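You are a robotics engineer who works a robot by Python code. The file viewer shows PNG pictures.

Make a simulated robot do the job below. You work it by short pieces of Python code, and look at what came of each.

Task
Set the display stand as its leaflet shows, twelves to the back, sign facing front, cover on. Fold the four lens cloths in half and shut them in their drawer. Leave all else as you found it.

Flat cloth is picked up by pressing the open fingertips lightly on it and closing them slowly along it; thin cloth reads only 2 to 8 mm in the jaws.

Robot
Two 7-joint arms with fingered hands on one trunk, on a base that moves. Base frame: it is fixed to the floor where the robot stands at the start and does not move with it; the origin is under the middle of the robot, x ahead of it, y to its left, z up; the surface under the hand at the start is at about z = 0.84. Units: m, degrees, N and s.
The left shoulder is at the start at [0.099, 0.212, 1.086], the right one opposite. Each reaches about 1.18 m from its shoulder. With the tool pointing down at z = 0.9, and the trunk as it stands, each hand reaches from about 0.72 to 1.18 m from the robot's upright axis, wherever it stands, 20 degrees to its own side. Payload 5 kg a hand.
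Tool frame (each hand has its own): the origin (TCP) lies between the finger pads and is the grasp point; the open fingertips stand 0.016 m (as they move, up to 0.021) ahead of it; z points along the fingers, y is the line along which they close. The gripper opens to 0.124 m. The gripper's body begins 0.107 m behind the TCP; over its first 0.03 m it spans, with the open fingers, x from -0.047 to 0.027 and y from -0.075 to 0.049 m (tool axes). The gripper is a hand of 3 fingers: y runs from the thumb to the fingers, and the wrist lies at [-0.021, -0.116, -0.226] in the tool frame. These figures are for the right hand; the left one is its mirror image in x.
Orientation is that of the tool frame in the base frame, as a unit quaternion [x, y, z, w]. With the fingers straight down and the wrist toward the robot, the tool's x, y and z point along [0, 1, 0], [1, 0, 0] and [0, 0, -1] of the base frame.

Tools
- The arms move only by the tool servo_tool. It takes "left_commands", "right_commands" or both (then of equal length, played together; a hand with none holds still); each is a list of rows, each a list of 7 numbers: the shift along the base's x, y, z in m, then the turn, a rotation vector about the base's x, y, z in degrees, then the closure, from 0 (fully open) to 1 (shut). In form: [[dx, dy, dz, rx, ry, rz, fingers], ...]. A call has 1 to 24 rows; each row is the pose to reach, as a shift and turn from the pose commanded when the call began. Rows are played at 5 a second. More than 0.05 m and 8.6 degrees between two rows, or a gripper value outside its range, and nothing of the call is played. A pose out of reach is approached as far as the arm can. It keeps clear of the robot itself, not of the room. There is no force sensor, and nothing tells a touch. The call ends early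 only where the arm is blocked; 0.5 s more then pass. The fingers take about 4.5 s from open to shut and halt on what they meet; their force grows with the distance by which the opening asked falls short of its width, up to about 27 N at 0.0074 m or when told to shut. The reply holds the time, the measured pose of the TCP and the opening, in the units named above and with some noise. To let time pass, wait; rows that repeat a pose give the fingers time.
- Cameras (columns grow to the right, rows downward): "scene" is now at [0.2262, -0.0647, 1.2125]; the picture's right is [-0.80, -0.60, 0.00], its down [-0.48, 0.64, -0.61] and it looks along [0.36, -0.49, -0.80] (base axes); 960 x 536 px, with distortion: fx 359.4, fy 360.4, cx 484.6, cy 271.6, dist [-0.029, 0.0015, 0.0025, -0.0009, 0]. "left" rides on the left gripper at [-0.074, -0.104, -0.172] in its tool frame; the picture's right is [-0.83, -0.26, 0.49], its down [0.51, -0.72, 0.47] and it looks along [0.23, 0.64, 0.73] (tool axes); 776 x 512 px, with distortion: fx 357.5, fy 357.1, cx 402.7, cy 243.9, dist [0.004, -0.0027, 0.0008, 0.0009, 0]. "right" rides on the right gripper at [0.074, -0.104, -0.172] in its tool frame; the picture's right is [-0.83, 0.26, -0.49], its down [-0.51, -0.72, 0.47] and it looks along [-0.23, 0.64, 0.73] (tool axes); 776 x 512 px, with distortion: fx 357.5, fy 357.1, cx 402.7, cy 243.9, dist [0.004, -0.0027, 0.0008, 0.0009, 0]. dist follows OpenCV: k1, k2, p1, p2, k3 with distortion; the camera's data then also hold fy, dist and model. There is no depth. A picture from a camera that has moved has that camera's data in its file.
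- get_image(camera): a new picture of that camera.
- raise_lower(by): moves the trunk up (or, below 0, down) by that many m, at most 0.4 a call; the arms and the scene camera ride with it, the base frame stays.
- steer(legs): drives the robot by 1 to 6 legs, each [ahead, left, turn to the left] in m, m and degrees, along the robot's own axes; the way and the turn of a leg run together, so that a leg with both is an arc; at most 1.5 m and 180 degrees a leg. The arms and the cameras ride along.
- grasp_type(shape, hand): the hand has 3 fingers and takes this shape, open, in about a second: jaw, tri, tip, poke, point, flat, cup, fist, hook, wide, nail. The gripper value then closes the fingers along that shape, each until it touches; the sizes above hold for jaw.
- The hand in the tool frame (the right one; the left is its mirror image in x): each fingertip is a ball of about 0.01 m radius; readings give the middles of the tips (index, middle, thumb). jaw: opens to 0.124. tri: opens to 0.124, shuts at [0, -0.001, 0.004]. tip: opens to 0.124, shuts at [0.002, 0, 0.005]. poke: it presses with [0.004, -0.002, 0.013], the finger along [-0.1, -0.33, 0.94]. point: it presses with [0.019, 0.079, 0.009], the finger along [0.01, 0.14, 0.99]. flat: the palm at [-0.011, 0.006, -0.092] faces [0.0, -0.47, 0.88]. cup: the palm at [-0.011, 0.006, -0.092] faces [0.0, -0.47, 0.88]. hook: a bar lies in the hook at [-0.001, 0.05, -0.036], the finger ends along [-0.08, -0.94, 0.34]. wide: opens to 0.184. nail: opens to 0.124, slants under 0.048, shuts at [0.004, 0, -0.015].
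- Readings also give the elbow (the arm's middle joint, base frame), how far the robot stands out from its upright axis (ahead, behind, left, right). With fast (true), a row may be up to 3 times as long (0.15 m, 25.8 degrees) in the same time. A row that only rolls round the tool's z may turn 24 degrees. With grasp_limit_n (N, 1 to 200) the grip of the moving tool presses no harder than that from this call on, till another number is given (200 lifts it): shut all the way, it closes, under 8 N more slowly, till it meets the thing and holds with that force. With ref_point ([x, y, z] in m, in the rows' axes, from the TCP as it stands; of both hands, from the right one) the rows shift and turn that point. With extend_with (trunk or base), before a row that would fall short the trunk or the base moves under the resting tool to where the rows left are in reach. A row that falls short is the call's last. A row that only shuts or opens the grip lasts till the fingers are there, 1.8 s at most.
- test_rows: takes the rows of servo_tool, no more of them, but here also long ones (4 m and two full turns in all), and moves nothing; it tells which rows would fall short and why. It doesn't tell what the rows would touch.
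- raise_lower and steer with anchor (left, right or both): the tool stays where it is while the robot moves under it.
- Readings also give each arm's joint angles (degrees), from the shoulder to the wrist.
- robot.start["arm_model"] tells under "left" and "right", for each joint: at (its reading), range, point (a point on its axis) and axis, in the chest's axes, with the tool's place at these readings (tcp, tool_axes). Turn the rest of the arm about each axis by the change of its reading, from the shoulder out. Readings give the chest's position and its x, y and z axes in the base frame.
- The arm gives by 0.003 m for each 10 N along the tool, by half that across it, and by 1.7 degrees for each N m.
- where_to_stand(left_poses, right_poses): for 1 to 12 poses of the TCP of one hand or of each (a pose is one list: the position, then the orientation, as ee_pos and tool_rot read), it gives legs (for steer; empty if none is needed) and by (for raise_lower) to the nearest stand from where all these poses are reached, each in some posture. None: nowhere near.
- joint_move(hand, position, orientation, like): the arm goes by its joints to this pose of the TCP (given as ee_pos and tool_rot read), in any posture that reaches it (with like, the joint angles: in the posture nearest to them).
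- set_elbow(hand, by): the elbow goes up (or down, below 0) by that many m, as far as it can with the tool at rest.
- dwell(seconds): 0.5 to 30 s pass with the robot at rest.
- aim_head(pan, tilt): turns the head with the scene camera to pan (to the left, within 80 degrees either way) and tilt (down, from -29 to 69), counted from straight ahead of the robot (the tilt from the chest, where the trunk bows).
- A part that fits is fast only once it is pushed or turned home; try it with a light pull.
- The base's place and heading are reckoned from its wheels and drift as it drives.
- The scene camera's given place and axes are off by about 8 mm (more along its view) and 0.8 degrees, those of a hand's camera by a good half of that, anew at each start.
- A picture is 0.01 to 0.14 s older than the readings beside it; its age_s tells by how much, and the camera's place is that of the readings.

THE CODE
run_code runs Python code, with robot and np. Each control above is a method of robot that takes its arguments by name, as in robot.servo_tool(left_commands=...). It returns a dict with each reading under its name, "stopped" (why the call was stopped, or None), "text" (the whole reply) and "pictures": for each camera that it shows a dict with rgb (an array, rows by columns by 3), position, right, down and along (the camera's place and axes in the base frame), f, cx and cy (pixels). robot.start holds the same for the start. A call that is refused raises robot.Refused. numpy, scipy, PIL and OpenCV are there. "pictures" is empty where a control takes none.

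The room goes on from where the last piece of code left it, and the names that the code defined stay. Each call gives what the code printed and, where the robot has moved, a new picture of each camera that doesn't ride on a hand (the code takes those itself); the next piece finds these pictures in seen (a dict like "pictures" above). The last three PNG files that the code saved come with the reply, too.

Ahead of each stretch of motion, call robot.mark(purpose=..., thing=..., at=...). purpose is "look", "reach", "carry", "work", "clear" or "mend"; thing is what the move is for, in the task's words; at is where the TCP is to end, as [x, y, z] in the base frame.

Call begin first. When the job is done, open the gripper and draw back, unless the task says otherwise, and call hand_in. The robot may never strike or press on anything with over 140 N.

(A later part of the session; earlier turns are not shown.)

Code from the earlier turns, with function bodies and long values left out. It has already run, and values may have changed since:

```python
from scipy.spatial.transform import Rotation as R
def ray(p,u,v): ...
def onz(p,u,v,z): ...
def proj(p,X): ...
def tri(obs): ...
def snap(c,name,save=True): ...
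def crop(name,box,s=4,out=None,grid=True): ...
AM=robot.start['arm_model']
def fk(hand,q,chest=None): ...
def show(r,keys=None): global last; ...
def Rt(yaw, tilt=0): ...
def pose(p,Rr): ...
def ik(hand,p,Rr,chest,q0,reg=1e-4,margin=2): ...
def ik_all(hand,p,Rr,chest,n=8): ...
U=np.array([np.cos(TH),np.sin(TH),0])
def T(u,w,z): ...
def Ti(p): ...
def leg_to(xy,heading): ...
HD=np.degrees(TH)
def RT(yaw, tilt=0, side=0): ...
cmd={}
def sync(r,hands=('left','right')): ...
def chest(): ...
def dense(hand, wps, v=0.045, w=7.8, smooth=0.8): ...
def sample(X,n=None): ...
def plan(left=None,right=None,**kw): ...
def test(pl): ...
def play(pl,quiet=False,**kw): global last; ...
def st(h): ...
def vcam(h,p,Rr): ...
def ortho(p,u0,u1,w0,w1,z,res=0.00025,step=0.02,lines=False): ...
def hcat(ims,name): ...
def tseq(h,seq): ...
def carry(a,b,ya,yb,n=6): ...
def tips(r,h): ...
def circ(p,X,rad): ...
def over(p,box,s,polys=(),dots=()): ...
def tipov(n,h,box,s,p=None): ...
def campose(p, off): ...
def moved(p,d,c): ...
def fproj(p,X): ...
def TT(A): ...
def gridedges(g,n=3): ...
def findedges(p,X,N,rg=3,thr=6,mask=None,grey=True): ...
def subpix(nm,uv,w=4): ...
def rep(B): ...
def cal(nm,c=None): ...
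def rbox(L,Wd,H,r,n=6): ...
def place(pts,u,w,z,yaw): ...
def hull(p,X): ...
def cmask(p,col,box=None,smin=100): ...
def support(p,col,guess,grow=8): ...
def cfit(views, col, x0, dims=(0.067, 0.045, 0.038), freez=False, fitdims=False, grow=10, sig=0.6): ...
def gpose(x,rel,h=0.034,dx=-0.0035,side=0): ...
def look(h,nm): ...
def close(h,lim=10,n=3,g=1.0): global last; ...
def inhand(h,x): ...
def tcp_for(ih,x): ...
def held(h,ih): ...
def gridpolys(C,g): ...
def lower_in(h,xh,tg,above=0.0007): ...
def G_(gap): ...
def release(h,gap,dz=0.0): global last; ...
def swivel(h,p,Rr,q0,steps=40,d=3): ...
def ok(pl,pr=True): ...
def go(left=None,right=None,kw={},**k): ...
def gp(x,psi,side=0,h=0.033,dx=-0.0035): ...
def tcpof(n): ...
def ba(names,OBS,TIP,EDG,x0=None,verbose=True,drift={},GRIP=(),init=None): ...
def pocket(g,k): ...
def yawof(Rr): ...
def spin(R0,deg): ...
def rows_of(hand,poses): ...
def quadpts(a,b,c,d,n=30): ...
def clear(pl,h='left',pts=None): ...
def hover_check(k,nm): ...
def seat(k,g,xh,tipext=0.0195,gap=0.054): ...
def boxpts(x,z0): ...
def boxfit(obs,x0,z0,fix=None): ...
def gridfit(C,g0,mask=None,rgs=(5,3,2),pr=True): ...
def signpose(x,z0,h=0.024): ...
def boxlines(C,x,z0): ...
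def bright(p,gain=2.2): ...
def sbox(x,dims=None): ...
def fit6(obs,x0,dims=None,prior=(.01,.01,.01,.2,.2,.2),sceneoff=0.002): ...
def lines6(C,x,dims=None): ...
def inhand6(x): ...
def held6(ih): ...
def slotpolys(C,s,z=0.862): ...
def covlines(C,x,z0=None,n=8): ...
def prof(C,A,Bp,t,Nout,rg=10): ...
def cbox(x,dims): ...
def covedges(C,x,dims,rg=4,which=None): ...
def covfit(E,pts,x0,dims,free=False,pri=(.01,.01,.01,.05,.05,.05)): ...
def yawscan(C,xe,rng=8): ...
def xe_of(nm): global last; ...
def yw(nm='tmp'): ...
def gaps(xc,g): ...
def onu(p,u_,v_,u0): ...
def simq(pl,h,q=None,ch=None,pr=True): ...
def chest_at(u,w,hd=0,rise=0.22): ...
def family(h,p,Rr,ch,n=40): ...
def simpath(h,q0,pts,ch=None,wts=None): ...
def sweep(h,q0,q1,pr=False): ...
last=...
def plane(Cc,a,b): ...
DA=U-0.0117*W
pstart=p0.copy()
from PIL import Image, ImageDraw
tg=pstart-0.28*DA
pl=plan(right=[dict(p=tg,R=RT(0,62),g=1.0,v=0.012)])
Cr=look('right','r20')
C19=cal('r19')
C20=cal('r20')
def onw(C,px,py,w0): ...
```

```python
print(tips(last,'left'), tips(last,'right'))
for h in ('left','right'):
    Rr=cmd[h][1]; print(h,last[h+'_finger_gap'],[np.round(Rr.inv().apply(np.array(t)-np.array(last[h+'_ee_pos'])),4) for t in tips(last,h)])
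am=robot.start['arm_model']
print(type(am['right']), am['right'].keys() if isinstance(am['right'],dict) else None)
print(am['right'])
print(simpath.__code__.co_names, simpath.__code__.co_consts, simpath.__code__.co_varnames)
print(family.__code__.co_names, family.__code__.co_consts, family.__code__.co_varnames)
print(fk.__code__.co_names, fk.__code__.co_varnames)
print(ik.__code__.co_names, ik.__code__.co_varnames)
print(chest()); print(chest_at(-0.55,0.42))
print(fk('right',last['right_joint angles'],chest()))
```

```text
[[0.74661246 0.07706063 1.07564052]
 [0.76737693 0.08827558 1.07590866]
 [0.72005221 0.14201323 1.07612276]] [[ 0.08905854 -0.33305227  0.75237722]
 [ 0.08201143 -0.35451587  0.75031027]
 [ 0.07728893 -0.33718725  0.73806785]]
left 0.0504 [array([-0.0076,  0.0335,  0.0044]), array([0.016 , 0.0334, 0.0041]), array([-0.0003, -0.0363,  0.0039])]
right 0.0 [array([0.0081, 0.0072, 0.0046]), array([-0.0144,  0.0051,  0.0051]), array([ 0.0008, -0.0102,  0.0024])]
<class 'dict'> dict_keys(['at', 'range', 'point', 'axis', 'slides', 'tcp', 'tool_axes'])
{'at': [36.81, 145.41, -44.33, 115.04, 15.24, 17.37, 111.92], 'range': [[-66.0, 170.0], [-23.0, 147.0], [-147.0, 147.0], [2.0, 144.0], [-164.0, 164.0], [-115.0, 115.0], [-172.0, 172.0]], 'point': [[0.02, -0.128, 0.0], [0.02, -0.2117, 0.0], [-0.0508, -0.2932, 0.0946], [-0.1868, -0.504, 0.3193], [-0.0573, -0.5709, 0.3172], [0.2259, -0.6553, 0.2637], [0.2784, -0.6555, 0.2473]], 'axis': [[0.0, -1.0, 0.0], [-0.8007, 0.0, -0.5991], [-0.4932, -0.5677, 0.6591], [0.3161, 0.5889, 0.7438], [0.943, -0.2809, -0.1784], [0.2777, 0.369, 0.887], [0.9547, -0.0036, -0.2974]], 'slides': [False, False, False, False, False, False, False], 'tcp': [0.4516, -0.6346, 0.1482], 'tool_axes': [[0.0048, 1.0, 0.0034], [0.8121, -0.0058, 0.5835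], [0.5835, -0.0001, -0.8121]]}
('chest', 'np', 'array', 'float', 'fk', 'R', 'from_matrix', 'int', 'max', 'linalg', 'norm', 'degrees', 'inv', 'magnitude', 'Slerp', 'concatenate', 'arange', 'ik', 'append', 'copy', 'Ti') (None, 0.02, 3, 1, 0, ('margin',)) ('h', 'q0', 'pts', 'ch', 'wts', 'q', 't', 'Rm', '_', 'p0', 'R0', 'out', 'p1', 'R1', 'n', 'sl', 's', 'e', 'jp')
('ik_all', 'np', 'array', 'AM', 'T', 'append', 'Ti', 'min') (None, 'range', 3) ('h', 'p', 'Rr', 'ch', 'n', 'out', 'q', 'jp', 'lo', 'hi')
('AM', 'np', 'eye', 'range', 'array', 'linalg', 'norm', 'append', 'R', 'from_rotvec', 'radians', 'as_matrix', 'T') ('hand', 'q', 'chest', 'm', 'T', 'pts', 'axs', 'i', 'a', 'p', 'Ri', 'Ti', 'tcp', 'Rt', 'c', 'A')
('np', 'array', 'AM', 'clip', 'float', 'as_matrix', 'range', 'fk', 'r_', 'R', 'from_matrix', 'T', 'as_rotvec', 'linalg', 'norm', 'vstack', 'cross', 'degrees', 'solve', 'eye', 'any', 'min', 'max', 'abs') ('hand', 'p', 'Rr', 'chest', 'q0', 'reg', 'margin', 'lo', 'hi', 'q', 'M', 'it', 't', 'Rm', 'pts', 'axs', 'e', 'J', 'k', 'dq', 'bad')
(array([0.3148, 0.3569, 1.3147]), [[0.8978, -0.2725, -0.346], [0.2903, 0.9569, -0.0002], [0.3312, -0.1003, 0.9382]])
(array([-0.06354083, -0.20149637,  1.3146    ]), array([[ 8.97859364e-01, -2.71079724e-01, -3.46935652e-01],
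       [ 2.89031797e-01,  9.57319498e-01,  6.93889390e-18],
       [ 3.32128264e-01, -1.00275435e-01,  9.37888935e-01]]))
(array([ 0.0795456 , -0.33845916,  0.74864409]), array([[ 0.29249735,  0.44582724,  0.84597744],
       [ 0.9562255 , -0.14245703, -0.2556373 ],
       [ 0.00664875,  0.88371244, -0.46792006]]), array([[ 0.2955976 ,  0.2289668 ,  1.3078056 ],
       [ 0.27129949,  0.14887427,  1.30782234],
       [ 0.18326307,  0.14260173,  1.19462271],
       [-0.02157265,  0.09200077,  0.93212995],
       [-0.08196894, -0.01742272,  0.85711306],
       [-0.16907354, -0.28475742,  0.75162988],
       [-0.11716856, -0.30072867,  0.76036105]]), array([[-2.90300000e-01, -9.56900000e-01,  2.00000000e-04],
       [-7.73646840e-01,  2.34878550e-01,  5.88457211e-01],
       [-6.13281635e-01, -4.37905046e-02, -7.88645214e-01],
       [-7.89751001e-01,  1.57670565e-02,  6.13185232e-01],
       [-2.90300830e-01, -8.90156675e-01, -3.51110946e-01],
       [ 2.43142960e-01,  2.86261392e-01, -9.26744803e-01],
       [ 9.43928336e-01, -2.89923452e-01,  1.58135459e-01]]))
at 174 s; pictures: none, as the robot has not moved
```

```python
ch=chest_at(-0.55,0.42)
F=family('right',T(0.139,0.365,0.86),RT(0),ch,n=12)
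print(F[:2])
o=simpath('right',np.array([35,15,-24,112,6,-89,28.]),[(T(0.139,0.365,0.86),RT(0))],ch)
print(o)
def summ(h,p,Rr,ch):
    F=family(h,p,Rr,ch,n=25)
    seen_=[]
    for it in sorted(F,key=lambda x:x[1][2]):
        q=np.array(it[0])
        if any(np.abs(q-s).max()<14 for s in seen_): continue
        seen_.append(q); print('   ',np.round(q),np.round(it[1],2),np.round(it[2:],0))
for nm,p,Rr in (('pink',T(0.139,0.365,0.86),RT(0)),('green',T(0.432,0.05,0.86),RT(0)),('drawer',T(-0.16,0.225,0.745),RT(0,15))):
    print(nm); summ('right',p,Rr,ch)
```

```text
[(array([ 34.0204165 ,  -8.32377098, -10.58553669, 110.77221328,
       -11.75691561, -88.94852567,   6.82629241]), array([-0.3519,  0.2841,  0.8571]), np.float64(14.676229024852548)), (array([  61.9142203 ,   33.06465347,  -58.33840231,  110.73425118,
       -159.17632761,   84.39427352, -120.18623953]), array([-0.2068, -0.027 ,  1.0079]), np.float64(4.823672386983475))]
[(array([ 36.39550803,  14.08728634, -24.74201512, 111.80879881,
         5.01494367, -89.53229299,  28.26362168]), array([-0.3373,  0.1065,  0.8673]), np.float64(4.41795679001854e-06)), (array([ 37.8029826 ,  13.16317738, -25.47573756, 111.5366053 ,
         4.04291509, -90.01568104,  28.5117643 ]), array([-0.3262,  0.1144,  0.8698]), np.float64(4.290379924781784e-06)), (array([ 39.22005679,  12.2293146 , -26.19842441, 111.18476858,
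         3.08563926, -90.44771671,  28.74626034]), array([-0.3151,  0.1225,  0.8726]), np.float64(4.1819608462881144e-06)), (array([ 40.64506834,  11.28694842, -26.90785391, 110.75404676,
         2.14426366, -90.82658151,  28.96906861]), array([-0.304 ,  0.1307,  0.8759]), np.float64(4.095960510448557e-06))]
pink
    [ 37.   2. -19. 111.  -5. -91.  18.] [-0.33  0.2   0.86] [24.]
    [ 33. -17.  -4. 111. -17. -86.  -3.] [-0.36  0.35  0.87] [6.]
    [ 45.  18. -34. 111.   7. -90.  37.] [-0.28  0.08  0.9 ] [25.]
    [ 56.  29. -50. 111.  17. -87.  53.] [-0.23 -0.    0.97] [28.]
    [  60.   32.  -56.  111. -160.   85. -122.] [-0.21 -0.02  1.  ] [4.]
    [ 70.  36. -69. 111.  25. -81.  67.] [-0.18 -0.05  1.06] [33.]
    [  77.   38.  -77.  111. -152.   79. -107.] [-0.16 -0.06  1.09] [12.]
green
    [ 70.  11.   6.  50.  10. -65. -12.] [-0.11  0.12  1.03] [34.]
    [ 72.   4.  21.  50.  -2. -66. -21.] [-0.1   0.16  1.04] [27.]
    [ 72.  22. -22.  50.  30. -61.   1.] [-0.13  0.04  1.06] [45.]
    [ 78.  -5.  44.  51. -19. -64. -33.] [-0.08  0.22  1.07] [18.]
    [  78.   31.  -47.   51. -133.   54. -169.] [-0.12 -0.01  1.1 ] [3.]
    [ 79.  31. -49.  50.  48. -53.  12.] [-0.12 -0.02  1.11] [48.]
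    [ 84.  34. -64.  50.  57. -49.  17.] [-0.12 -0.03  1.14] [48.]
    [ 97.  36. -94.  51.  75. -38.  23.] [-0.1  -0.05  1.21] [49.]
    [ 106.   34. -117.   50.  -89.   30. -155.] [-0.09 -0.03  1.26] [17.]
drawer
    [-19.   1.   0. 136.   0. -45.   1.] [-0.77  0.2   0.91] [8.]
    [-18.  -9.   5. 136.   7. -46. -14.] [-0.77  0.28  0.92] [8.]
    [-17. -21.  12. 136.  15. -48. -32.] [-0.74  0.37  0.93] [2.]
    [ -5.  47. -31. 136. -26. -58.  66.] [-0.62 -0.13  0.99] [8.]
    [ 13.  59. -54. 136. -29. -66.  83.] [-0.51 -0.19  1.04] [8.]
    [ 29.  63. -73. 136. -29. -71.  92.] [-0.45 -0.2   1.06] [8.]
    [  87.   54. -139.  136.  -25.  -86.  121.] [-0.23 -0.16  1.16] [8.]
at 174 s; pictures: none, as the robot has not moved
```

```python
def simp(h,q0,pts,ch,pr=True):
    q=np.array(q0,float); res=[]
    for nm,p,Rr in pts:
        o=simpath(h,q,[(p,Rr)],ch); q=o[-1][0]
        lo,hi=np.array(AM[h]['range']).T
        mg=min(min((x[0]-lo).min(),(hi-x[0]).min()) for x in o); ew=min(x[1][1] for x in o); er=max(x[2] for x in o)
        if pr: print(f'  {h} {nm:8s}',np.round(q),'elb',np.round(o[-1][1],2),'margin %.0f minw %.2f err %.4f'%(mg,ew,er))
    return q
chn=chest()
qR=simp('right',last['right_joint angles'],[('back',T(-0.36,0.34,0.80),RT(0,58)),('up',T(-0.30,0.42,0.95),RT(0,40)),('front',T(0.13,0.76,1.06),RT(0,10))],chn)
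qL=simp('left',last['left_joint angles'],[('front',T(0.13,1.33,1.06),RT(0,10))],chn)
ch=chest_at(-0.58,0.38)
def cyc(s):
    out=[]
    for nm,u,w in (('pink',0.139,0.463),('cream',0.137,0.162),('blue',0.43,0.441),('green',0.428,0.15)):
        out+=[(nm,T(u,w+s*0.098,0.86),RT(0)),('lift',T(u,w+s*0.098,1.02),RT(0)),('above',T(-0.07,0.325+s*0.098,1.0),RT(0,5)),('in',T(-0.16,0.325+s*0.098,0.745),RT(0,12)),('out',T(-0.14,0.325+s*0.098,0.92),RT(0,5))]
    return out
simp('right',qR,cyc(-1),ch); simp('left',qL,cyc(1),ch)
print('low start')
simp('right',[37,2,-19,111,-5,-91,18],cyc(-1),ch); simp('left',[37,12,-19,111,-5,-91,18],cyc(1),ch)
```

```text
t in       [-66. 147.  19. 137.  -8. -79. 144.] elb [-0.12 -0.08  1.3 ] margin 0 minw -0.09 err 0.0464
  right out      [-46. 147.  26. 144.  19. -69. 134.] elb [-0.14 -0.08  1.44] margin 0 minw -0.08 err 0.0426
  right blue     [-66. 147.  61.  82.  51. -33.  78.] elb [-0.11 -0.07  1.32] margin 0 minw -0.08 err 0.1567
  right lift     [-66. 147.  76.  80.  60. -45.  63.] elb [-0.11 -0.06  1.33] margin 0 minw -0.07 err 0.1115
  right above    [-66. 122.  69. 144.  35. -79.  96.] elb [-0.25 -0.22  1.32] margin 0 minw -0.22 err 0.0139
  right in       [-66. 147.  19. 137.  -8. -79. 144.] elb [-0.12 -0.08  1.3 ] margin 0 minw -0.22 err 0.0464
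  right out      [-46. 147.  26. 144.  19. -69. 134.] elb [-0.14 -0.08  1.44] margin 0 minw -0.08 err 0.0426
  right green    [-66. 147.  49.  59.  86. -23.  41.] elb [-0.11 -0.07  1.31] margin 0 minw -0.09 err 0.0430
  right lift     [-63. 147.  65.  54.  92. -42.  26.] elb [-0.11 -0.06  1.34] margin 0 minw -0.07 err 0.0003
  right above    [-54. 125.  56. 144.  35. -74. 102.] elb [-0.23 -0.2   1.37] margin 0 minw -0.22 err 0.0139
  right in       [-66. 147.  19. 137.  -8. -79. 144.] elb [-0.12 -0.08  1.3 ] margin 0 minw -0.20 err 0.0464
  right out      [-46. 147.  26. 144.  19. -69. 134.] elb [-0.14 -0.08  1.44] margin 0 minw -0.08 err 0.0426
  left pink     [ 114.   46. -123.  109.   38.  -52.   90.] elb [-0.17  0.91  1.31] margin 2 minw 0.91 err 0.0000
  left lift     [ 128.   49. -121.  115.   55.  -58.   80.] elb [-0.2   0.93  1.39] margin 24 minw 0.92 err 0.0000
  left above    [ 122.   37. -118.  142.   39.  -85.  115.] elb [-0.13  0.85  1.37] margin 2 minw 0.85 err 0.0000
  left in       [  93.   25. -138.  131.   -1.  -97.  132.] elb [-0.11  0.77  1.15] margin 1 minw 0.77 err 0.0000
  left out      [ 110.   32. -123.  144.   26.  -93.  122.] elb [-0.11  0.82  1.29] margin 0 minw 0.78 err 0.0128
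  left cream    [ 108.   14. -114.   96.   44.  -67.  101.] elb [-0.06  0.68  1.27] margin 3 minw 0.68 err 0.0000
  left lift     [ 119.   17. -108.  102.   57.  -73.   95.] elb [-0.06  0.7   1.37] margin 33 minw 0.68 err 0.0000
  left above    [ 120.   37. -116.  142.   38.  -86.  113.] elb [-0.13  0.86  1.36] margin 2 minw 0.71 err 0.0000
  left in       [  92.   26. -136.  131.   -1.  -97.  130.] elb [-0.12  0.78  1.15] margin 1 minw 0.78 err 0.0000
  left out      [ 109.   33. -122.  144.   26.  -94.  121.] elb [-0.11  0.82  1.28] margin 0 minw 0.79 err 0.0128
  left blue     [ 106.   18. -117.   47.   79.  -35.   45.] elb [-0.07  0.71  1.25] margin 2 minw 0.71 err 0.0003
  left lift     [ 117.   23. -115.   56.   83.  -45.   43.] elb [-0.08  0.75  1.35] margin 30 minw 0.72 err 0.0003
  left above    [ 125.   35. -121.  142.   39.  -83.  117.] elb [-0.13  0.84  1.39] margin 2 minw 0.76 err 0.0001
  left in       [  95.   23. -140.  131.    1.  -97.  135.] elb [-0.1   0.76  1.16] margin 1 minw 0.76 err 0.0000
  left out      [ 113.   30. -126.  144.   27.  -92.  125.] elb [-0.1   0.81  1.31] margin 0 minw 0.77 err 0.0128
  left green    [  97.  -16. -106.    9.   78.  -43.   38.] elb [-0.09  0.42  1.19] margin 2 minw 0.42 err 0.0037
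  left lift     [ 111.   -6. -107.   33.   77.  -54.   49.] elb [-0.06  0.51  1.3 ] margin 11 minw 0.46 err 0.0003
  left above    [ 125.   35. -121.  142.   39.  -83.  117.] elb [-0.13  0.84  1.39] margin 2 minw 0.55 err 0.0002
  left in       [  95.   23. -140.  131.    1.  -97.  135.] elb [-0.1   0.76  1.16] margin 1 minw 0.76 err 0.0000
  left out      [ 113.   30. -125.  144.   27.  -92.  124.] elb [-0.1   0.81  1.31] margin 0 minw 0.77 err 0.0128
low start
  right pink     [ 40.  -1. -21. 105.  -7. -89.  20.] elb [-0.33  0.19  0.87] margin 22 minw 0.17 err 0.0000
  right lift     [  52.   -4.  -19.  111.   -6. -107.   17.] elb [-0.25  0.21  0.92] margin 8 minw 0.19 err 0.0000
  right above    [  30.    7.  -10.  144.    1. -112.   12.] elb [-0.41  0.12  0.84] margin 0 minw 0.12 err 0.0139
  right in       [-11.  11. -12. 135. -12. -55.  20.] elb [-0.74  0.08  0.89] margin 0 minw 0.08 err 0.0057
  right out      [ 13.   7. -11. 144.  -3. -98.  12.] elb [-0.55  0.12  0.83] margin 0 minw 0.08 err 0.0426
  right cream    [ 36.  15.   4. 107.  15. -86.   1.] elb [-0.37  0.05  0.87] margin 2 minw 0.05 err 0.0000
  right lift     [  48.   17.    4.  113.   18. -104.    3.] elb [-0.28  0.03  0.92] margin 11 minw 0.03 err 0.0000
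  right above    [  30.    9.  -11.  144.    2. -112.   15.] elb [-0.41  0.1   0.85] margin 0 minw 0.03 err 0.0139
  right in       [-10.  13. -13. 135. -13. -55.  23.] elb [-0.74  0.07  0.89] margin 0 minw 0.06 err 0.0057
  right out      [ 14.   9. -12. 144.  -3. -98.  14.] elb [-0.55  0.1   0.83] margin 0 minw 0.06 err 0.0426
  right blue     [ 76.  -6. -13.  42.  -2. -61.  15.] elb [-0.12  0.23  1.07] margin 2 minw 0.11 err 0.0003
  right lift     [ 81.  -6. -12.  52.  -0. -77.  13.] elb [-0.1   0.22  1.11] margin 17 minw 0.22 err 0.0002
  right above    [  30.    6.  -10.  144.    0. -112.   12.] elb [-0.42  0.12  0.84] margin 0 minw 0.12 err 0.0139
  right in       [-11.  11. -11. 135. -12. -55.  19.] elb [-0.74  0.09  0.89] margin 0 minw 0.09 err 0.0057
  right out      [ 13.   6. -11. 144.  -4. -98.  11.] elb [-0.55  0.12  0.83] margin 0 minw 0.08 err 0.0426
  right green    [ 74.  10.  -2.  44.  12. -61.  -7.] elb [-0.13  0.08  1.06] margin 2 minw 0.08 err 0.0002
  right lift     [ 80.  11.  -2.  54.  12. -77.  -5.] elb [-0.1   0.07  1.1 ] margin 34 minw 0.07 err 0.0002
  right above    [  30.    7.  -10.  144.    0. -112.   12.] elb [-0.41  0.12  0.84] margin 0 minw 0.07 err 0.0139
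  right in       [-11.  11. -12. 135. -12. -55.  20.] elb [-0.74  0.08  0.89] margin 0 minw 0.08 err 0.0057
  right out      [ 13.   6. -11. 144.  -4. -98.  11.] elb [-0.55  0.12  0.83] margin 0 minw 0.08 err 0.0426
  left pink     [ 38.  13. -12. 109.   8. -87.  15.] elb [-0.35  0.69  0.87] margin 25 minw 0.68 err 0.0000
  left lift     [  51.   12.  -10.  115.   11. -106.   15.] elb [-0.26  0.69  0.92] margin 9 minw 0.69 err 0.0000
  left above    [  35.    7.  -30.  142.   -8. -115.   27.] elb [-0.38  0.64  0.85] margin 0 minw 0.64 err 0.0000
  left in       [  4.  22. -39. 131. -29. -69.  47.] elb [-0.63  0.75  0.87] margin 1 minw 0.65 err 0.0000
  left out      [  21.   12.  -36.  144.  -16. -104.   31.] elb [-0.49  0.67  0.84] margin 0 minw 0.67 err 0.0128
  left cream    [ 46.  -6. -34.  96. -11. -90.  33.] elb [-0.29  0.53  0.89] margin 3 minw 0.53 err 0.0000
  left lift     [  56.  -10.  -31.  102.   -9. -106.   29.] elb [-0.23  0.49  0.95] margin 9 minw 0.49 err 0.0000
  left above    [  34.    7.  -30.  142.   -9. -115.   26.] elb [-0.38  0.63  0.85] margin 0 minw 0.50 err 0.0003
  left in       [  3.  21. -38. 131. -29. -69.  46.] elb [-0.64  0.74  0.87] margin 1 minw 0.64 err 0.0000
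  left out      [  20.   11.  -35.  144.  -16. -103.   30.] elb [-0.5   0.67  0.83] margin 0 minw 0.67 err 0.0128
  left blue     [ 74.   5. -17.  47.  11. -62.  10.] elb [-0.12  0.62  1.05] margin 2 minw 0.62 err 0.0002
  left lift     [ 80.   6. -17.  56.  12. -77.  11.] elb [-0.1   0.63  1.1 ] margin 28 minw 0.62 err 0.0002
  left above    [  36.   10.  -32.  142.   -6. -115.   30.] elb [-0.37  0.65  0.86] margin 0 minw 0.64 err 0.0003
  left in       [  6.  24. -41. 131. -29. -71.  50.] elb [-0.61  0.77  0.87] margin 1 minw 0.67 err 0.0000
  left out      [  23.   15.  -38.  144.  -14. -105.   34.] elb [-0.48  0.69  0.84] margin 0 minw 0.69 err 0.0128
  left green    [ 91. -18. -26.   9.   1. -47.  31.] elb [-0.09  0.42  1.19] margin 2 minw 0.42 err 0.0037
  left lift     [105. -21. -22.   2.   5. -55.  27.] elb [-0.08  0.41  1.3 ] margin 0 minw 0.41 err 0.0151
  left above    [102. -23. -90.   2.  69. -98.  26.] elb [-0.11  0.37  1.25] margin 0 minw 0.37 err 0.4349
  left in       [ 66. -23. -90.   2.  27. -68.  61.] elb [-0.22  0.37  1.01] margin 0 minw 0.37 err 0.4390
  left out      [ 91. -23. -90.   2.  65. -94.  29.] elb [-0.12  0.37  1.17] margin 0 minw 0.37 err 0.4704
at 174 s; pictures: none, as the robot has not moved
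```

```python
def cyc(s,names=('pink','green','blue')):
    out=[]
    for nm,u,w in (('pink',0.139,0.463),('cream',0.137,0.162),('blue',0.43,0.441),('green',0.428,0.15)):
        if nm not in names: continue
        out+=[(nm,T(u,w+s*0.098,0.86),RT(0)),('lift',T(u-0.03,w+s*0.098,0.99),RT(0)),('above',T(-0.05,0.325+s*0.098,0.98),RT(0,3)),('touch',T(-0.06,0.325+s*0.098,0.84),RT(0,5)),('in',T(-0.165,0.325+s*0.098,0.745),RT(0,10)),('out',T(-0.12,0.325+s*0.098,0.87),RT(0,3)),('out2',T(-0.03,0.325+s*0.098,0.91),RT(0,0))]
    return out
for u0 in (-0.60,):
    ch=chest_at(u0,0.31); print(u0)
    simp('right',[40,8,-19,105,-5,-89,18],cyc(-1,('pink','blue')),ch); simp('left',[40,8,-19,105,-5,-89,18],cyc(1,('pink','green')),ch)
Image.fromarray(robot.start['pictures']['scene']['rgb']).save('a.png')
```

```text
-0.6
  right pink     [ 45.  -5. -26.  98. -10. -88.  25.] elb [-0.32  0.15  0.89] margin 18 minw 0.05 err 0.0003
  right lift     [  50.   -7.  -25.  108.  -10. -104.   22.] elb [-0.28  0.17  0.91] margin 11 minw 0.15 err 0.0000
  right above    [  33.    5.  -20.  138.   -5. -110.   18.] elb [-0.41  0.07  0.85] margin 5 minw 0.07 err 0.0000
  right touch    [ 18.   9. -22. 131.  -9. -86.  22.] elb [-0.54  0.03  0.83] margin 7 minw 0.03 err 0.0000
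  right in       [ -3.  14. -25. 132. -21. -64.  31.] elb [-0.7  -0.    0.86] margin 11 minw -0.00 err 0.0000
  right out      [ 14.   9. -23. 140. -10. -93.  21.] elb [-0.57  0.04  0.83] margin 4 minw 0.00 err 0.0000
  right out2     [  29.    5.  -19.  131.   -5. -102.   18.] elb [-0.45  0.07  0.84] margin 6 minw 0.05 err 0.0000
  right blue     [ 86. -11. -16.  21.  -3. -51.  21.] elb [-0.11  0.2   1.15] margin 12 minw 0.07 err 0.0002
  right lift     [ 81.  -9. -16.  49.  -2. -74.  19.] elb [-0.12  0.19  1.1 ] margin 12 minw 0.19 err 0.0003
  right above    [  33.    5.  -20.  138.   -6. -110.   18.] elb [-0.41  0.07  0.85] margin 5 minw 0.07 err 0.0003
  right touch    [ 17.   9. -21. 131.  -9. -86.  22.] elb [-0.54  0.04  0.83] margin 7 minw 0.04 err 0.0000
  right in       [ -3.  14. -25. 132. -21. -64.  31.] elb [-0.7   0.    0.86] margin 11 minw 0.00 err 0.0000
  right out      [ 14.   9. -22. 140. -10. -93.  21.] elb [-0.57  0.04  0.83] margin 4 minw 0.00 err 0.0000
  right out2     [  29.    5.  -19.  131.   -5. -102.   18.] elb [-0.45  0.07  0.84] margin 6 minw 0.05 err 0.0000
  left pink     [ 39.  16.  -6. 105.  13. -85.  10.] elb [-0.37  0.65  0.88] margin 27 minw 0.59 err 0.0000
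  left lift     [  46.   17.   -5.  115.   16. -102.   11.] elb [-0.32  0.66  0.91] margin 13 minw 0.65 err 0.0000
  left above    [  33.   11.  -19.  139.    1. -110.   22.] elb [-0.41  0.6   0.86] margin 5 minw 0.60 err 0.0000
  left touch    [ 18.  15. -21. 132.  -4. -86.  25.] elb [-0.53  0.63  0.84] margin 6 minw 0.61 err 0.0000
  left in       [ -3.  19. -23. 133. -17. -64.  33.] elb [-0.7   0.66  0.87] margin 10 minw 0.64 err 0.0000
  left out      [ 14.  15. -21. 141.  -5. -93.  25.] elb [-0.56  0.63  0.84] margin 3 minw 0.63 err 0.0000
  left out2     [  29.   12.  -18.  132.    1. -101.   22.] elb [-0.44  0.61  0.85] margin 5 minw 0.61 err 0.0000
  left green    [ 92. -14. -20.   9.   0. -46.  25.] elb [-0.1   0.39  1.19] margin 7 minw 0.39 err 0.0009
  left lift     [104. -17. -17.   2.   3. -55.  22.] elb [-0.09  0.37  1.29] margin 0 minw 0.37 err 0.0390
  left above    [101. -12. -10.   2.   0. -94.  10.] elb [-0.08  0.42  1.26] margin 0 minw 0.38 err 0.4148
  left touch    [ 87. -12. -10.   2.  -7. -78.  15.] elb [-0.11  0.41  1.16] margin 0 minw 0.41 err 0.4009
  left in       [ 40. -23. -98.   2. -41. -89. 130.] elb [-0.41  0.3   0.9 ] margin 0 minw 0.30 err 0.4308
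  left out      [ 88. -15.  13.   2. -31. -87.  17.] elb [-0.11  0.4   1.16] margin 0 minw 0.30 err 0.4439
  left out2     [ 95. -11.  23.   2. -33. -87.   9.] elb [-0.08  0.44  1.21] margin 0 minw 0.40 err 0.3795
at 174 s; pictures: a.png
```

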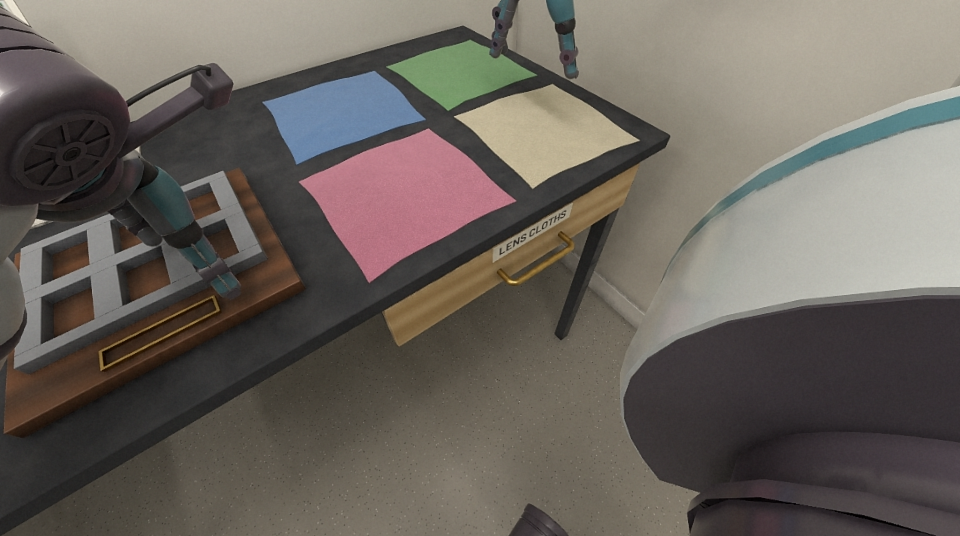

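```python
S0=robot.start['pictures']['scene']
for px in [(572,272),(600,297),(636,328),(560,338),(590,277),(640,318)]:
    print(px,np.round(Ti(onz(S0,*px,0.0)),3))
def dbox(p):
    lo=np.array([-0.27,0.06,0.70]);hi=np.array([0.0,0.59,0.812])
    return np.linalg.norm(np.maximum(0,np.maximum(lo-p,p-hi)))
def simp2(h,q0,pts,ch):
    q=np.array(q0,float); lo,hi=np.array(AM[h]['range']).T
    mg=999;ew=9;er=0;db=9;f=[]
    for i,(nm,p,Rr) in enumerate(pts):
        o=simpath(h,q,[(p,Rr)],ch); q=o[-1][0]
        if i==0: o=o[-1:]; e0=o[-1][1]; qq=q.copy()
        mg=min(mg,min(min((x[0]-lo).min(),(hi-x[0]).min()) for x in o)); ew=min(ew,min(x[1][1] for x in o)); er=max(er,max(x[2] for x in o)); db=min(db,min(dbox(x[1]) for x in o))
    print(h,np.round(qq),'elb',np.round(e0,2),'margin %.0f minw %.2f err %.4f drawer %.3f'%(mg,ew,er,db))
def cyc(s,names):
    out=[]
    for nm,u,w in (('pink',0.139,0.463),('cream',0.137,0.162),('blue',0.43,0.441),('green',0.428,0.15)):
        if nm not in names: continue
        out+=[(nm,T(u,w+s*0.098,0.86),RT(0)),('lift',T(u-0.05,w+s*0.098,0.98),RT(0)),('above',T(-0.05,0.325+s*0.098,0.98),RT(0,3)),('touch',T(-0.06,0.325+s*0.098,0.84),RT(0,5)),('in',T(-0.165,0.325+s*0.098,0.745),RT(0,8)),('out',T(-0.095,0.325+s*0.098,0.87),RT(0,0)),('out2',T(-0.03,0.325+s*0.098,0.91),RT(0,0))]
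    return out
ALL=('pink','cream','blue','green')
for u0,w0 in ((-0.58,0.32),(-0.575,0.35)):
    ch=chest_at(u0,w0); print(u0,w0)
    for q0 in ([40,-2,-19,105,-5,-89,18],[45,8,-32,105,0,-90,33],[50,16,-42,105,7,-90,43]):
        simp2('right',q0,cyc(-1,ALL),ch)
    for q0 in ([40,16,-8,105,12,-86,10],[45,28,-25,105,20,-86,30]):
        simp2('left',q0,cyc(1,ALL),ch)
```

```text
(572, 272) [ 0.241 -0.212  0.   ]
(600, 297) [ 0.083 -0.213  0.   ]
(636, 328) [-0.096 -0.219  0.   ]
(560, 338) [0.048 0.044 0.   ]
(590, 277) [ 0.177 -0.255  0.   ]
(640, 318) [-0.077 -0.266  0.   ]
-0.58 0.32
right [ 41.  -6. -24. 101. -12. -89.  22.] elb [-0.33  0.17  0.88] margin 3 minw -0.01 err 0.0003 drawer 0.079
right [ 47.   4. -34. 101.  -2. -90.  34.] elb [-0.29  0.09  0.89] margin 3 minw -0.11 err 0.0003 drawer 0.082
right [ 53.  11. -43. 101.   5. -90.  44.] elb [-0.25  0.04  0.92] margin 3 minw -0.19 err 0.0003 drawer 0.112
left [ 37.  16.  -7. 108.  13. -86.  11.] elb [-0.36  0.66  0.88] margin 3 minw 0.42 err 0.0003 drawer 0.080
left [ 42.  32. -22. 108.  22. -81.  28.] elb [-0.35  0.77  0.94] margin 3 minw 0.44 err 0.0003 drawer 0.098
-0.575 0.35
right [ 40.  -4. -22. 104. -10. -89.  20.] elb [-0.33  0.18  0.87] margin 2 minw 0.01 err 0.0003 drawer 0.077
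right [ 46.   7. -33. 104.  -1. -90.  33.] elb [-0.29  0.1   0.89] margin 2 minw -0.10 err 0.0003 drawer 0.080
right [ 52.  14. -42. 104.   7. -90.  43.] elb [-0.26  0.04  0.92] margin 2 minw -0.18 err 0.0003 drawer 0.109
left [ 37.  14.  -9. 110.  10. -87.  13.] elb [-0.35  0.67  0.87] margin 3 minw 0.43 err 0.0003 drawer 0.077
left [ 42.  30. -24. 110.  20. -83.  30.] elb [-0.34  0.79  0.93] margin 3 minw 0.45 err 0.0003 drawer 0.100
at 174 s; pictures: none, as the robot has not moved
```

```python
s=robot.start
print(s['chest position'],s['chest axes'],s['stands out'],s['trunk travel left (down, up)'])
print(last['chest position'],last['chest axes'],last['stands out'],last['trunk travel left (down, up)'],last['robot x, y, heading'])
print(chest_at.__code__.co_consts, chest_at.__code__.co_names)
for r_ in (0,0.22,0.288): 
    c,A=chest_at(-0.58,0.32,0,r_); print(r_,Ti(c).round(3),np.degrees(np.arcsin(np.array(A)[0][2])).round(1))
print(s['left_elbow'],s['right_elbow'])
```

```text
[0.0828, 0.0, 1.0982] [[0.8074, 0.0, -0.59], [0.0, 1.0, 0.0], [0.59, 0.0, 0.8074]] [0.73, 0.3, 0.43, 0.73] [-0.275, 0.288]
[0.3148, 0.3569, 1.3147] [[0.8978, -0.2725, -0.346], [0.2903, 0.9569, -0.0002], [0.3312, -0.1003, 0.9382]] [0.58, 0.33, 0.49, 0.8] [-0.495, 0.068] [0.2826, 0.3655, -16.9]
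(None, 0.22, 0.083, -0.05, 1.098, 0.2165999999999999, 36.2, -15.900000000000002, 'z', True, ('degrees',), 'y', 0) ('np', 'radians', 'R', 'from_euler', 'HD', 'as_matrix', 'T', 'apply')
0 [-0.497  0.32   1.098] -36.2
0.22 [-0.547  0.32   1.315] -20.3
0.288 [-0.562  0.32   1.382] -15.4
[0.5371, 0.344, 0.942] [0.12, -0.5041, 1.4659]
at 174 s; pictures: none, as the robot has not moved
```

```python
def simp3(h,q0,pts,ch):
    q=np.array(q0,float); lo,hi=np.array(AM[h]['range']).T
    mg=999;ew=9;er=0;db=9;mf=999
    for i,(nm,p,Rr) in enumerate(pts):
        o=simpath(h,q,[(p,Rr)],ch); q=o[-1][0]
        if i==0: o=o[-1:]; e0=o[-1][1]; qq=q.copy()
        mg=min(mg,min(min((x[0]-lo).min(),(hi-x[0]).min()) for x in o)); ew=min(ew,min(x[1][1] for x in o)); er=max(er,max(x[2] for x in o)); db=min(db,min(dbox(x[1]) for x in o)); mf=min(mf,min(x[0][3] for x in o))
    return f"{h} {np.round(qq)} elb {np.round(e0,2)} mg {mg:.0f} minflex {mf:.0f} minw {ew:.2f} err {er:.4f} drawer {db:.3f}"
import time
t0=time.time()
for u0,w0,hd in ((-0.54,0.33,0),(-0.555,0.33,0),(-0.55,0.42,-8)):
    ch=chest_at(u0,w0,hd,0.285); print(u0,w0,hd)
    for q0 in ([40,2,-22,100,-5,-85,20],[45,8,-32,100,0,-85,33]):
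        print('  ',simp3('right',q0,cyc(-1,ALL),ch))
    for q0 in ([42,25,-18,105,18,-83,22],):
        print('  ',simp3('left',q0,cyc(1,ALL),ch))
print(time.time()-t0)
```

```text
-0.54 0.33 0
   right [ 32.  -1. -27. 101. -11. -83.  26.] elb [-0.34  0.15  0.92] mg 3 minflex 40 minw -0.05 err 0.0003 drawer 0.129
   right [ 37.   7. -36. 101.  -4. -84.  37.] elb [-0.3   0.08  0.94] mg 3 minflex 40 minw -0.14 err 0.0003 drawer 0.131
   left [ 29.  27. -18. 108.  16. -77.  24.] elb [-0.37  0.75  0.96] mg 4 minflex 31 minw 0.44 err 0.0003 drawer 0.130
-0.555 0.33 0
   right [ 33.  -2. -26.  99. -10. -82.  26.] elb [-0.34  0.15  0.93] mg 5 minflex 33 minw -0.04 err 0.0003 drawer 0.135
   right [ 38.   7. -36.  99.  -3. -84.  36.] elb [-0.31  0.08  0.94] mg 5 minflex 33 minw -0.13 err 0.0003 drawer 0.137
   left [ 31.  26. -18. 106.  16. -76.  24.] elb [-0.37  0.74  0.96] mg 5 minflex 19 minw 0.42 err 0.0003 drawer 0.135
-0.55 0.42 -8
   right [ 34.   0. -27. 100.  -4. -81.  20.] elb [-0.36  0.2   0.93] mg 7 minflex 20 minw 0.01 err 0.0003 drawer 0.145
   right [ 39.   8. -36. 100.   2. -81.  30.] elb [-0.34  0.13  0.95] mg 7 minflex 20 minw -0.07 err 0.0003 drawer 0.150
   left [ 27.  25. -17. 111.  10. -80.  31.] elb [-0.34  0.8   0.95] mg 6 minflex 22 minw 0.47 err 0.0003 drawer 0.130
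1.74839186668396
at 174 s; pictures: none, as the robot has not moved
```

```python
pr_=cmd['right'][0]
robot.mark(purpose='clear',thing='lens cloth drawer',at=[float(x) for x in (pr_-0.2*U+np.array([0,0,0.065]))])
r=robot.steer(legs=[[-0.2,0,0]]); last=r; sync(r); print(r['stopped'],r['robot x, y, heading'])
r=robot.raise_lower(by=0.065); last=r; sync(r); print(r['stopped'],r['chest position'],r['chest axes'],r['trunk travel left (down, up)'])
r=robot.aim_head(pan=0,tilt=66); last=r; print(r['head pan, tilt'], r['stands out'])
st('left'); st('right')
print(Ti(np.array(list(r['robot x, y, heading'][:2])+[0])))
```

```text
None [0.0947, 0.4225, -16.8]
None [0.0813, 0.428, 1.3791] [[0.9484, -0.289, -0.1305], [0.2915, 0.9566, -0.0004], [0.1249, -0.0376, 0.9915]] [-0.56, 0.003]
[0.0, 65.9] [0.58, 0.32, 0.5, 0.8]
left t 179.6 T [-0.0383  0.9492  1.1448] cmd [-0.0375  0.9499  1.144 ] yaw -45.2 rot err 0.3 gap 0.0504 q [87.6, 30.4, -80.9, 124.7, 57.2, -73.5, 50.4] elb [-0.1141  1.4854  1.3092]
right t 179.6 T [-0.5396  0.3293  0.8128] cmd [-0.5404  0.3298  0.8131] yaw -0.8 rot err 0.1 gap 0.0 q [-14.8, 11.0, 92.8, 63.6, 119.4, -99.8, -101.7] elb [-0.7183  0.7253  0.949 ]
[-0.546   1.0632  0.    ]
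at 180 s; pictures: scene
```

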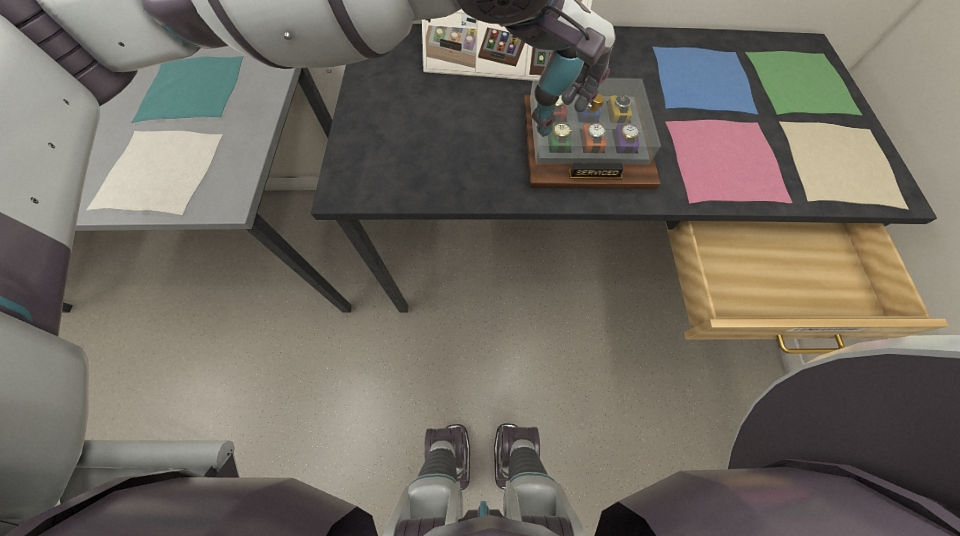

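```python
C=look('scene','s21'); print('cam',Ti(np.array(C['position'])).round(3))
im=over(C,(640,20,960,380),4); im.save('a.png')
bx=np.array(list(last['robot x, y, heading'][:2])+[0]); hb=last['robot x, y, heading'][2]
cpos,cax=chest(); Rb=R.from_euler('z',hb,degrees=True)
CREL=Rb.inv().apply(np.array(cpos)-bx); AREL=Rb.inv().as_matrix()@np.array(cax).T
print(CREL,AREL.round(3))
def chest_now(u,w,hd=0):
    Rz=R.from_euler('z',HD+hd,degrees=True)
    return (T(u,w,0)+Rz.apply(CREL),(Rz.as_matrix()@AREL).T)
print(chest_now(-0.546,1.0632), chest())
for u0,w0,hd in ((-0.50,0.34,0),(-0.515,0.34,0),(-0.53,0.33,0)):
    ch=chest_now(u0,w0,hd); print(u0,w0,hd)
    for q0 in ([25,2,-22,100,-5,-85,20],[30,8,-30,100,0,-85,30]):
        print('  ',simp3('right',q0,cyc(-1,ALL),ch))
    for q0 in ([25,25,-18,105,18,-83,22],):
        print('  ',simp3('left',q0,cyc(1,ALL),ch))
```

```text
cam [-0.453  1.067  1.513]
[-1.49144607e-02  6.15517201e-04  1.37950000e+00] [[ 0.992  0.002  0.129]
 [-0.002  1.    -0.   ]
 [-0.129  0.     0.992]]
(array([0.08050216, 0.42753345, 1.3795    ]), array([[ 0.9487, -0.2888, -0.1289],
       [ 0.2912,  0.9566,  0.    ],
       [ 0.1233, -0.0375,  0.9917]])) (array([0.0805, 0.4275, 1.3795]), [[0.9487, -0.2888, -0.1289], [0.2912, 0.9566, 0.0], [0.1233, -0.0375, 0.9917]])
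-0.5 0.34 0
   right [ 22.  -1. -26. 103. -11. -83.  25.] elb [-0.34  0.16  0.92] mg 2 minflex 43 minw -0.04 err 0.0003 drawer 0.130
   right [ 26.   6. -33. 103.  -5. -84.  34.] elb [-0.31  0.1   0.93] mg 2 minflex 43 minw -0.12 err 0.0003 drawer 0.130
   left [ 20.  25. -18. 109.  14. -77.  24.] elb [-0.37  0.75  0.96] mg 3 minflex 33 minw 0.45 err 0.0003 drawer 0.129
-0.515 0.34 0
   right [ 24.  -2. -25. 100. -10. -82.  25.] elb [-0.35  0.16  0.93] mg 4 minflex 37 minw -0.03 err 0.0003 drawer 0.135
   right [ 28.   6. -33. 100.  -5. -83.  34.] elb [-0.32  0.1   0.94] mg 4 minflex 37 minw -0.11 err 0.0003 drawer 0.135
   left [ 21.  25. -18. 107.  15. -77.  24.] elb [-0.37  0.74  0.96] mg 5 minflex 22 minw 0.43 err 0.0003 drawer 0.135
-0.53 0.33 0
   right [ 25.  -3. -25.  98. -10. -81.  25.] elb [-0.35  0.16  0.93] mg 6 minflex 27 minw -0.03 err 0.0003 drawer 0.141
   right [ 29.   4. -33.  98.  -5. -82.  34.] elb [-0.32  0.1   0.94] mg 6 minflex 27 minw -0.11 err 0.0003 drawer 0.141
   left [ 23.  25. -17. 104.  16. -76.  22.] elb [-0.37  0.73  0.96] mg 0 minflex 2 minw 0.32 err 0.4171 drawer 0.141
at 180 s; pictures: a.png
```

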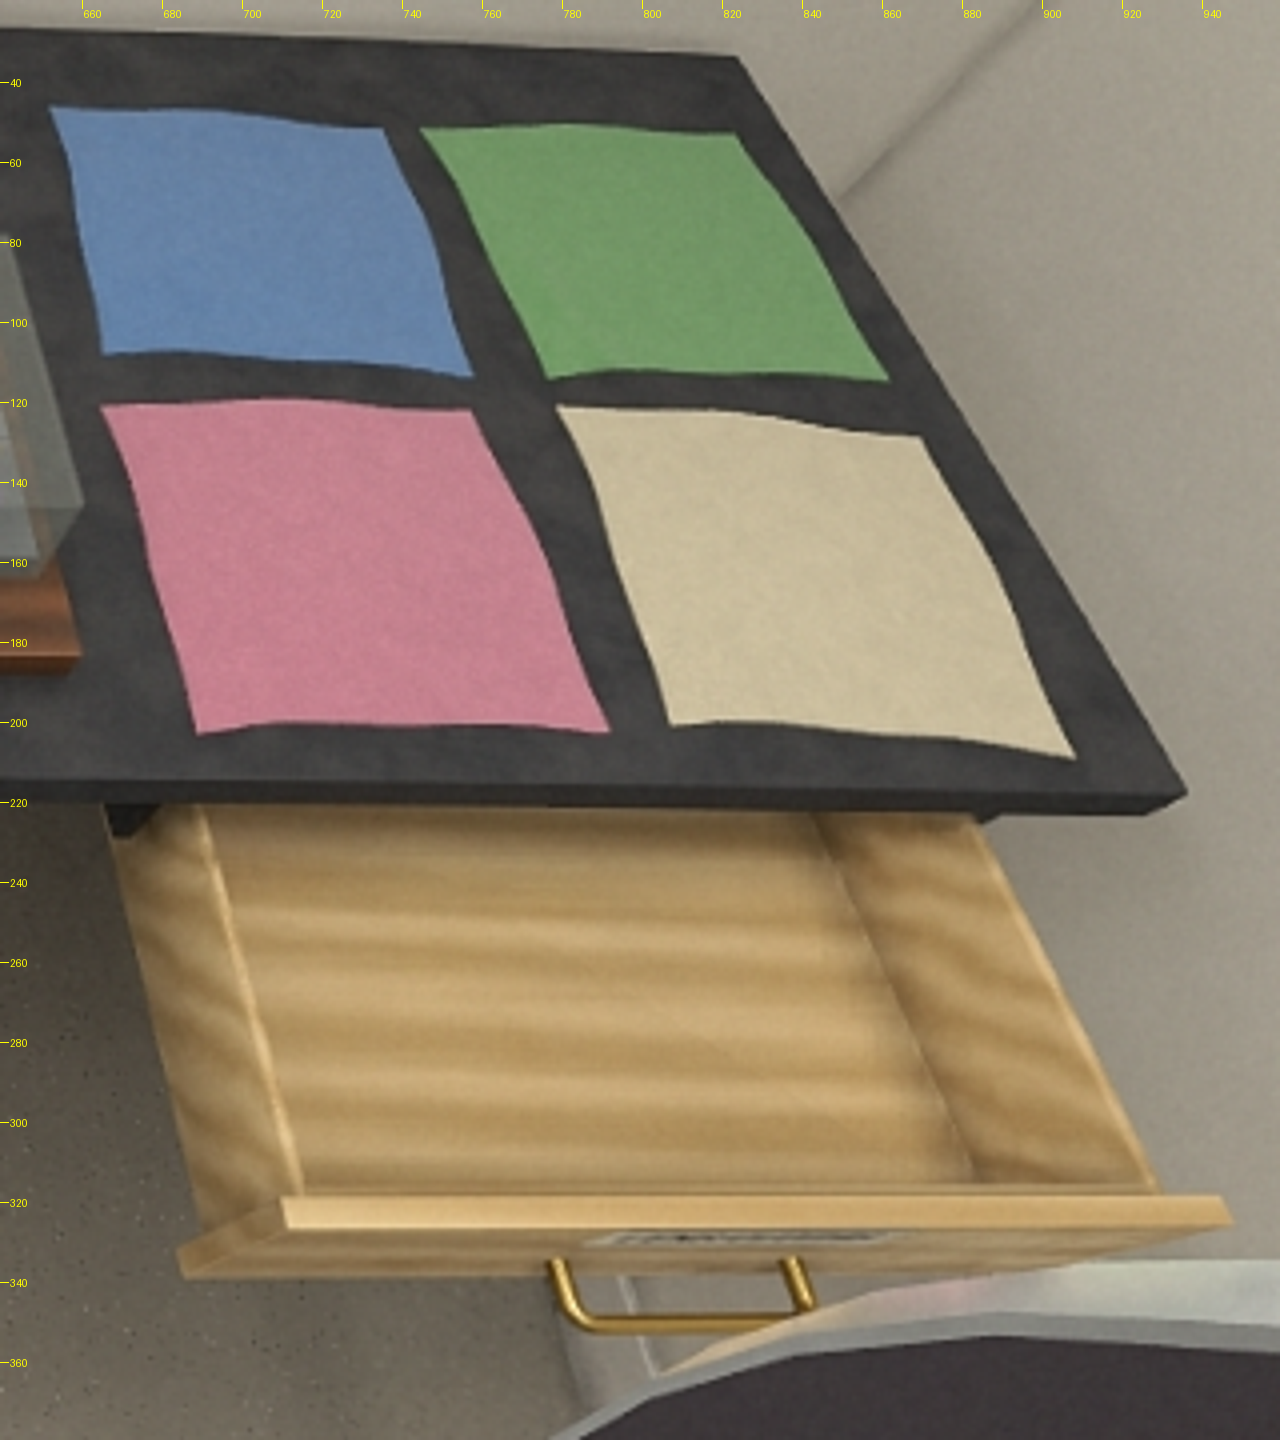

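```python
for nm,px,z in (('FL',(711.5,326.3),.81),('BL',(709.8,318.7),.81),('BR',(944.5,318.5),.81),('FR',(947.5,325.3),.81),('botFL',(685.5,338.7),.712),
  ('Ltop',(690,221),.80),('Ltop2',(714,318),.80),('Rtop',(883,224),.80),('Rtop2',(928,317),.80),('Rfl',(842,223),.722),('Rfl2',(884,315),.722),('Lbot',(666,221),.714),('Lbot2',(690,326),.714),('tabFR',(936,217.5),.84),('pinkFL',(688.7,203),.841),('pinkFR',(792,202),.841),('pinkBL',(664.5,121),.841),('inner front',(800,316),.80)):
    print(nm,np.round(Ti(onz(C,*px,z)),3))
chn=chest()
def jsweep(h,p,Rr,like):
    q0=np.array(last[h+'_joint angles']); q1=ik(h,p,Rr,chn,np.array(like,float))
    q1=q1[0] if isinstance(q1,tuple) else q1
    print(h,np.round(q0),'->',np.round(q1))
    for s in np.linspace(0,1,9):
        t,Rm,pts,_=fk(h,q0+(q1-q0)*s,chn)
        print('   tcp',np.round(Ti(t),2),'z',np.round(Ti(t+Rm[:,2])-Ti(t),2),'wrist',np.round(Ti(pts[5]),2),'elb',np.round(Ti(pts[3]),2))
    return q1
qRt=jsweep('right',T(0.0,1.063-0.24,1.04),RT(0,8),[22,8,-25,120,0,-100,25])
qLt=jsweep('left',T(0.0,1.063+0.30,1.04),RT(0,8),[22,28,-18,120,18,-100,22])
```

```text
FL [-0.268  0.598  0.81 ]
BL [-0.252  0.597  0.81 ]
BR [-0.258  0.072  0.81 ]
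FR [-0.273  0.074  0.81 ]
botFL [-0.27   0.601  0.712]
Ltop [-0.012  0.574  0.8  ]
Ltop2 [-0.248  0.581  0.8  ]
Rtop [-0.018  0.089  0.8  ]
Rtop2 [-0.251  0.096  0.8  ]
Rfl [0.031 0.101 0.722]
Rfl2 [-0.223  0.103  0.722]
Lbot [0.041 0.579 0.714]
Lbot2 [-0.241  0.585  0.714]
tabFR [-0.024 -0.002  0.84 ]
pinkFL [0.01  0.593 0.841]
pinkFR [0.014 0.345 0.841]
pinkBL [0.262 0.592 0.841]
inner front [-0.246  0.391  0.8  ]
right [ -15.   11.   93.   64.  119. -100. -102.] -> [ 16.  23.  -4. 135.  16. -95.  18.]
   tcp [-0.54  0.33  0.81] z [ 0.88 -0.   -0.47] wrist [-0.79  0.31  0.82] elb [-0.72  0.73  0.95]
   tcp [-0.41  0.38  0.8 ] z [ 0.71  0.33 -0.63] wrist [-0.64  0.28  0.85] elb [-0.68  0.71  0.94]
   tcp [-0.31  0.44  0.8 ] z [ 0.43  0.51 -0.75] wrist [-0.49  0.29  0.89] elb [-0.64  0.7   0.93]
   tcp [-0.23  0.5   0.81] z [ 0.15  0.53 -0.83] wrist [-0.36  0.33  0.95] elb [-0.61  0.7   0.93]
   tcp [-0.15  0.56  0.83] z [-0.05  0.44 -0.9 ] wrist [-0.24  0.4   1.01] elb [-0.57  0.69  0.93]
   tcp [-0.09  0.62  0.87] z [-0.15  0.3  -0.94] wrist [-0.16  0.5   1.08] elb [-0.54  0.68  0.93]
   tcp [-0.05  0.68  0.92] z [-0.14  0.16 -0.98] wrist [-0.12  0.6   1.14] elb [-0.5   0.68  0.93]
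   tcp [-0.01  0.75  0.97] z [-0.04  0.05 -1.  ] wrist [-0.12  0.71  1.2 ] elb [-0.47  0.67  0.94]
   tcp [-0.    0.82  1.04] z [ 0.14  0.   -0.99] wrist [-0.15  0.8   1.25] elb [-0.44  0.67  0.94]
left [ 88.  30. -81. 125.  57. -74.  50.] -> [ 13.  35.  -1. 134.  25. -89.  24.]
   tcp [-0.04  0.95  1.14] z [ 0. -0. -1.] wrist [-0.11  1.05  1.37] elb [-0.11  1.49  1.31]
   tcp [-0.03  0.95  1.16] z [ 0.03 -0.09 -1.  ] wrist [-0.1   1.07  1.37] elb [-0.13  1.49  1.25]
   tcp [-0.02  0.97  1.16] z [ 0.06 -0.17 -0.98] wrist [-0.1   1.09  1.37] elb [-0.16  1.5   1.19]
   tcp [0.   1.   1.16] z [ 0.09 -0.22 -0.97] wrist [-0.1   1.13  1.36] elb [-0.19  1.5   1.14]
   tcp [0.02 1.05 1.15] z [ 0.13 -0.24 -0.96] wrist [-0.09  1.18  1.34] elb [-0.24  1.51  1.09]
   tcp [0.04 1.11 1.13] z [ 0.16 -0.23 -0.96] wrist [-0.09  1.22  1.32] elb [-0.29  1.52  1.05]
   tcp [0.04 1.19 1.1 ] z [ 0.18 -0.18 -0.97] wrist [-0.1   1.28  1.29] elb [-0.34  1.53  1.02]
   tcp [0.03 1.27 1.07] z [ 0.17 -0.1  -0.98] wrist [-0.12  1.33  1.27] elb [-0.4   1.54  1.  ]
   tcp [-0.    1.36  1.04] z [ 0.14  0.   -0.99] wrist [-0.15  1.38  1.25] elb [-0.47  1.55  0.99]
at 180 s; pictures: none, as the robot has not moved
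```

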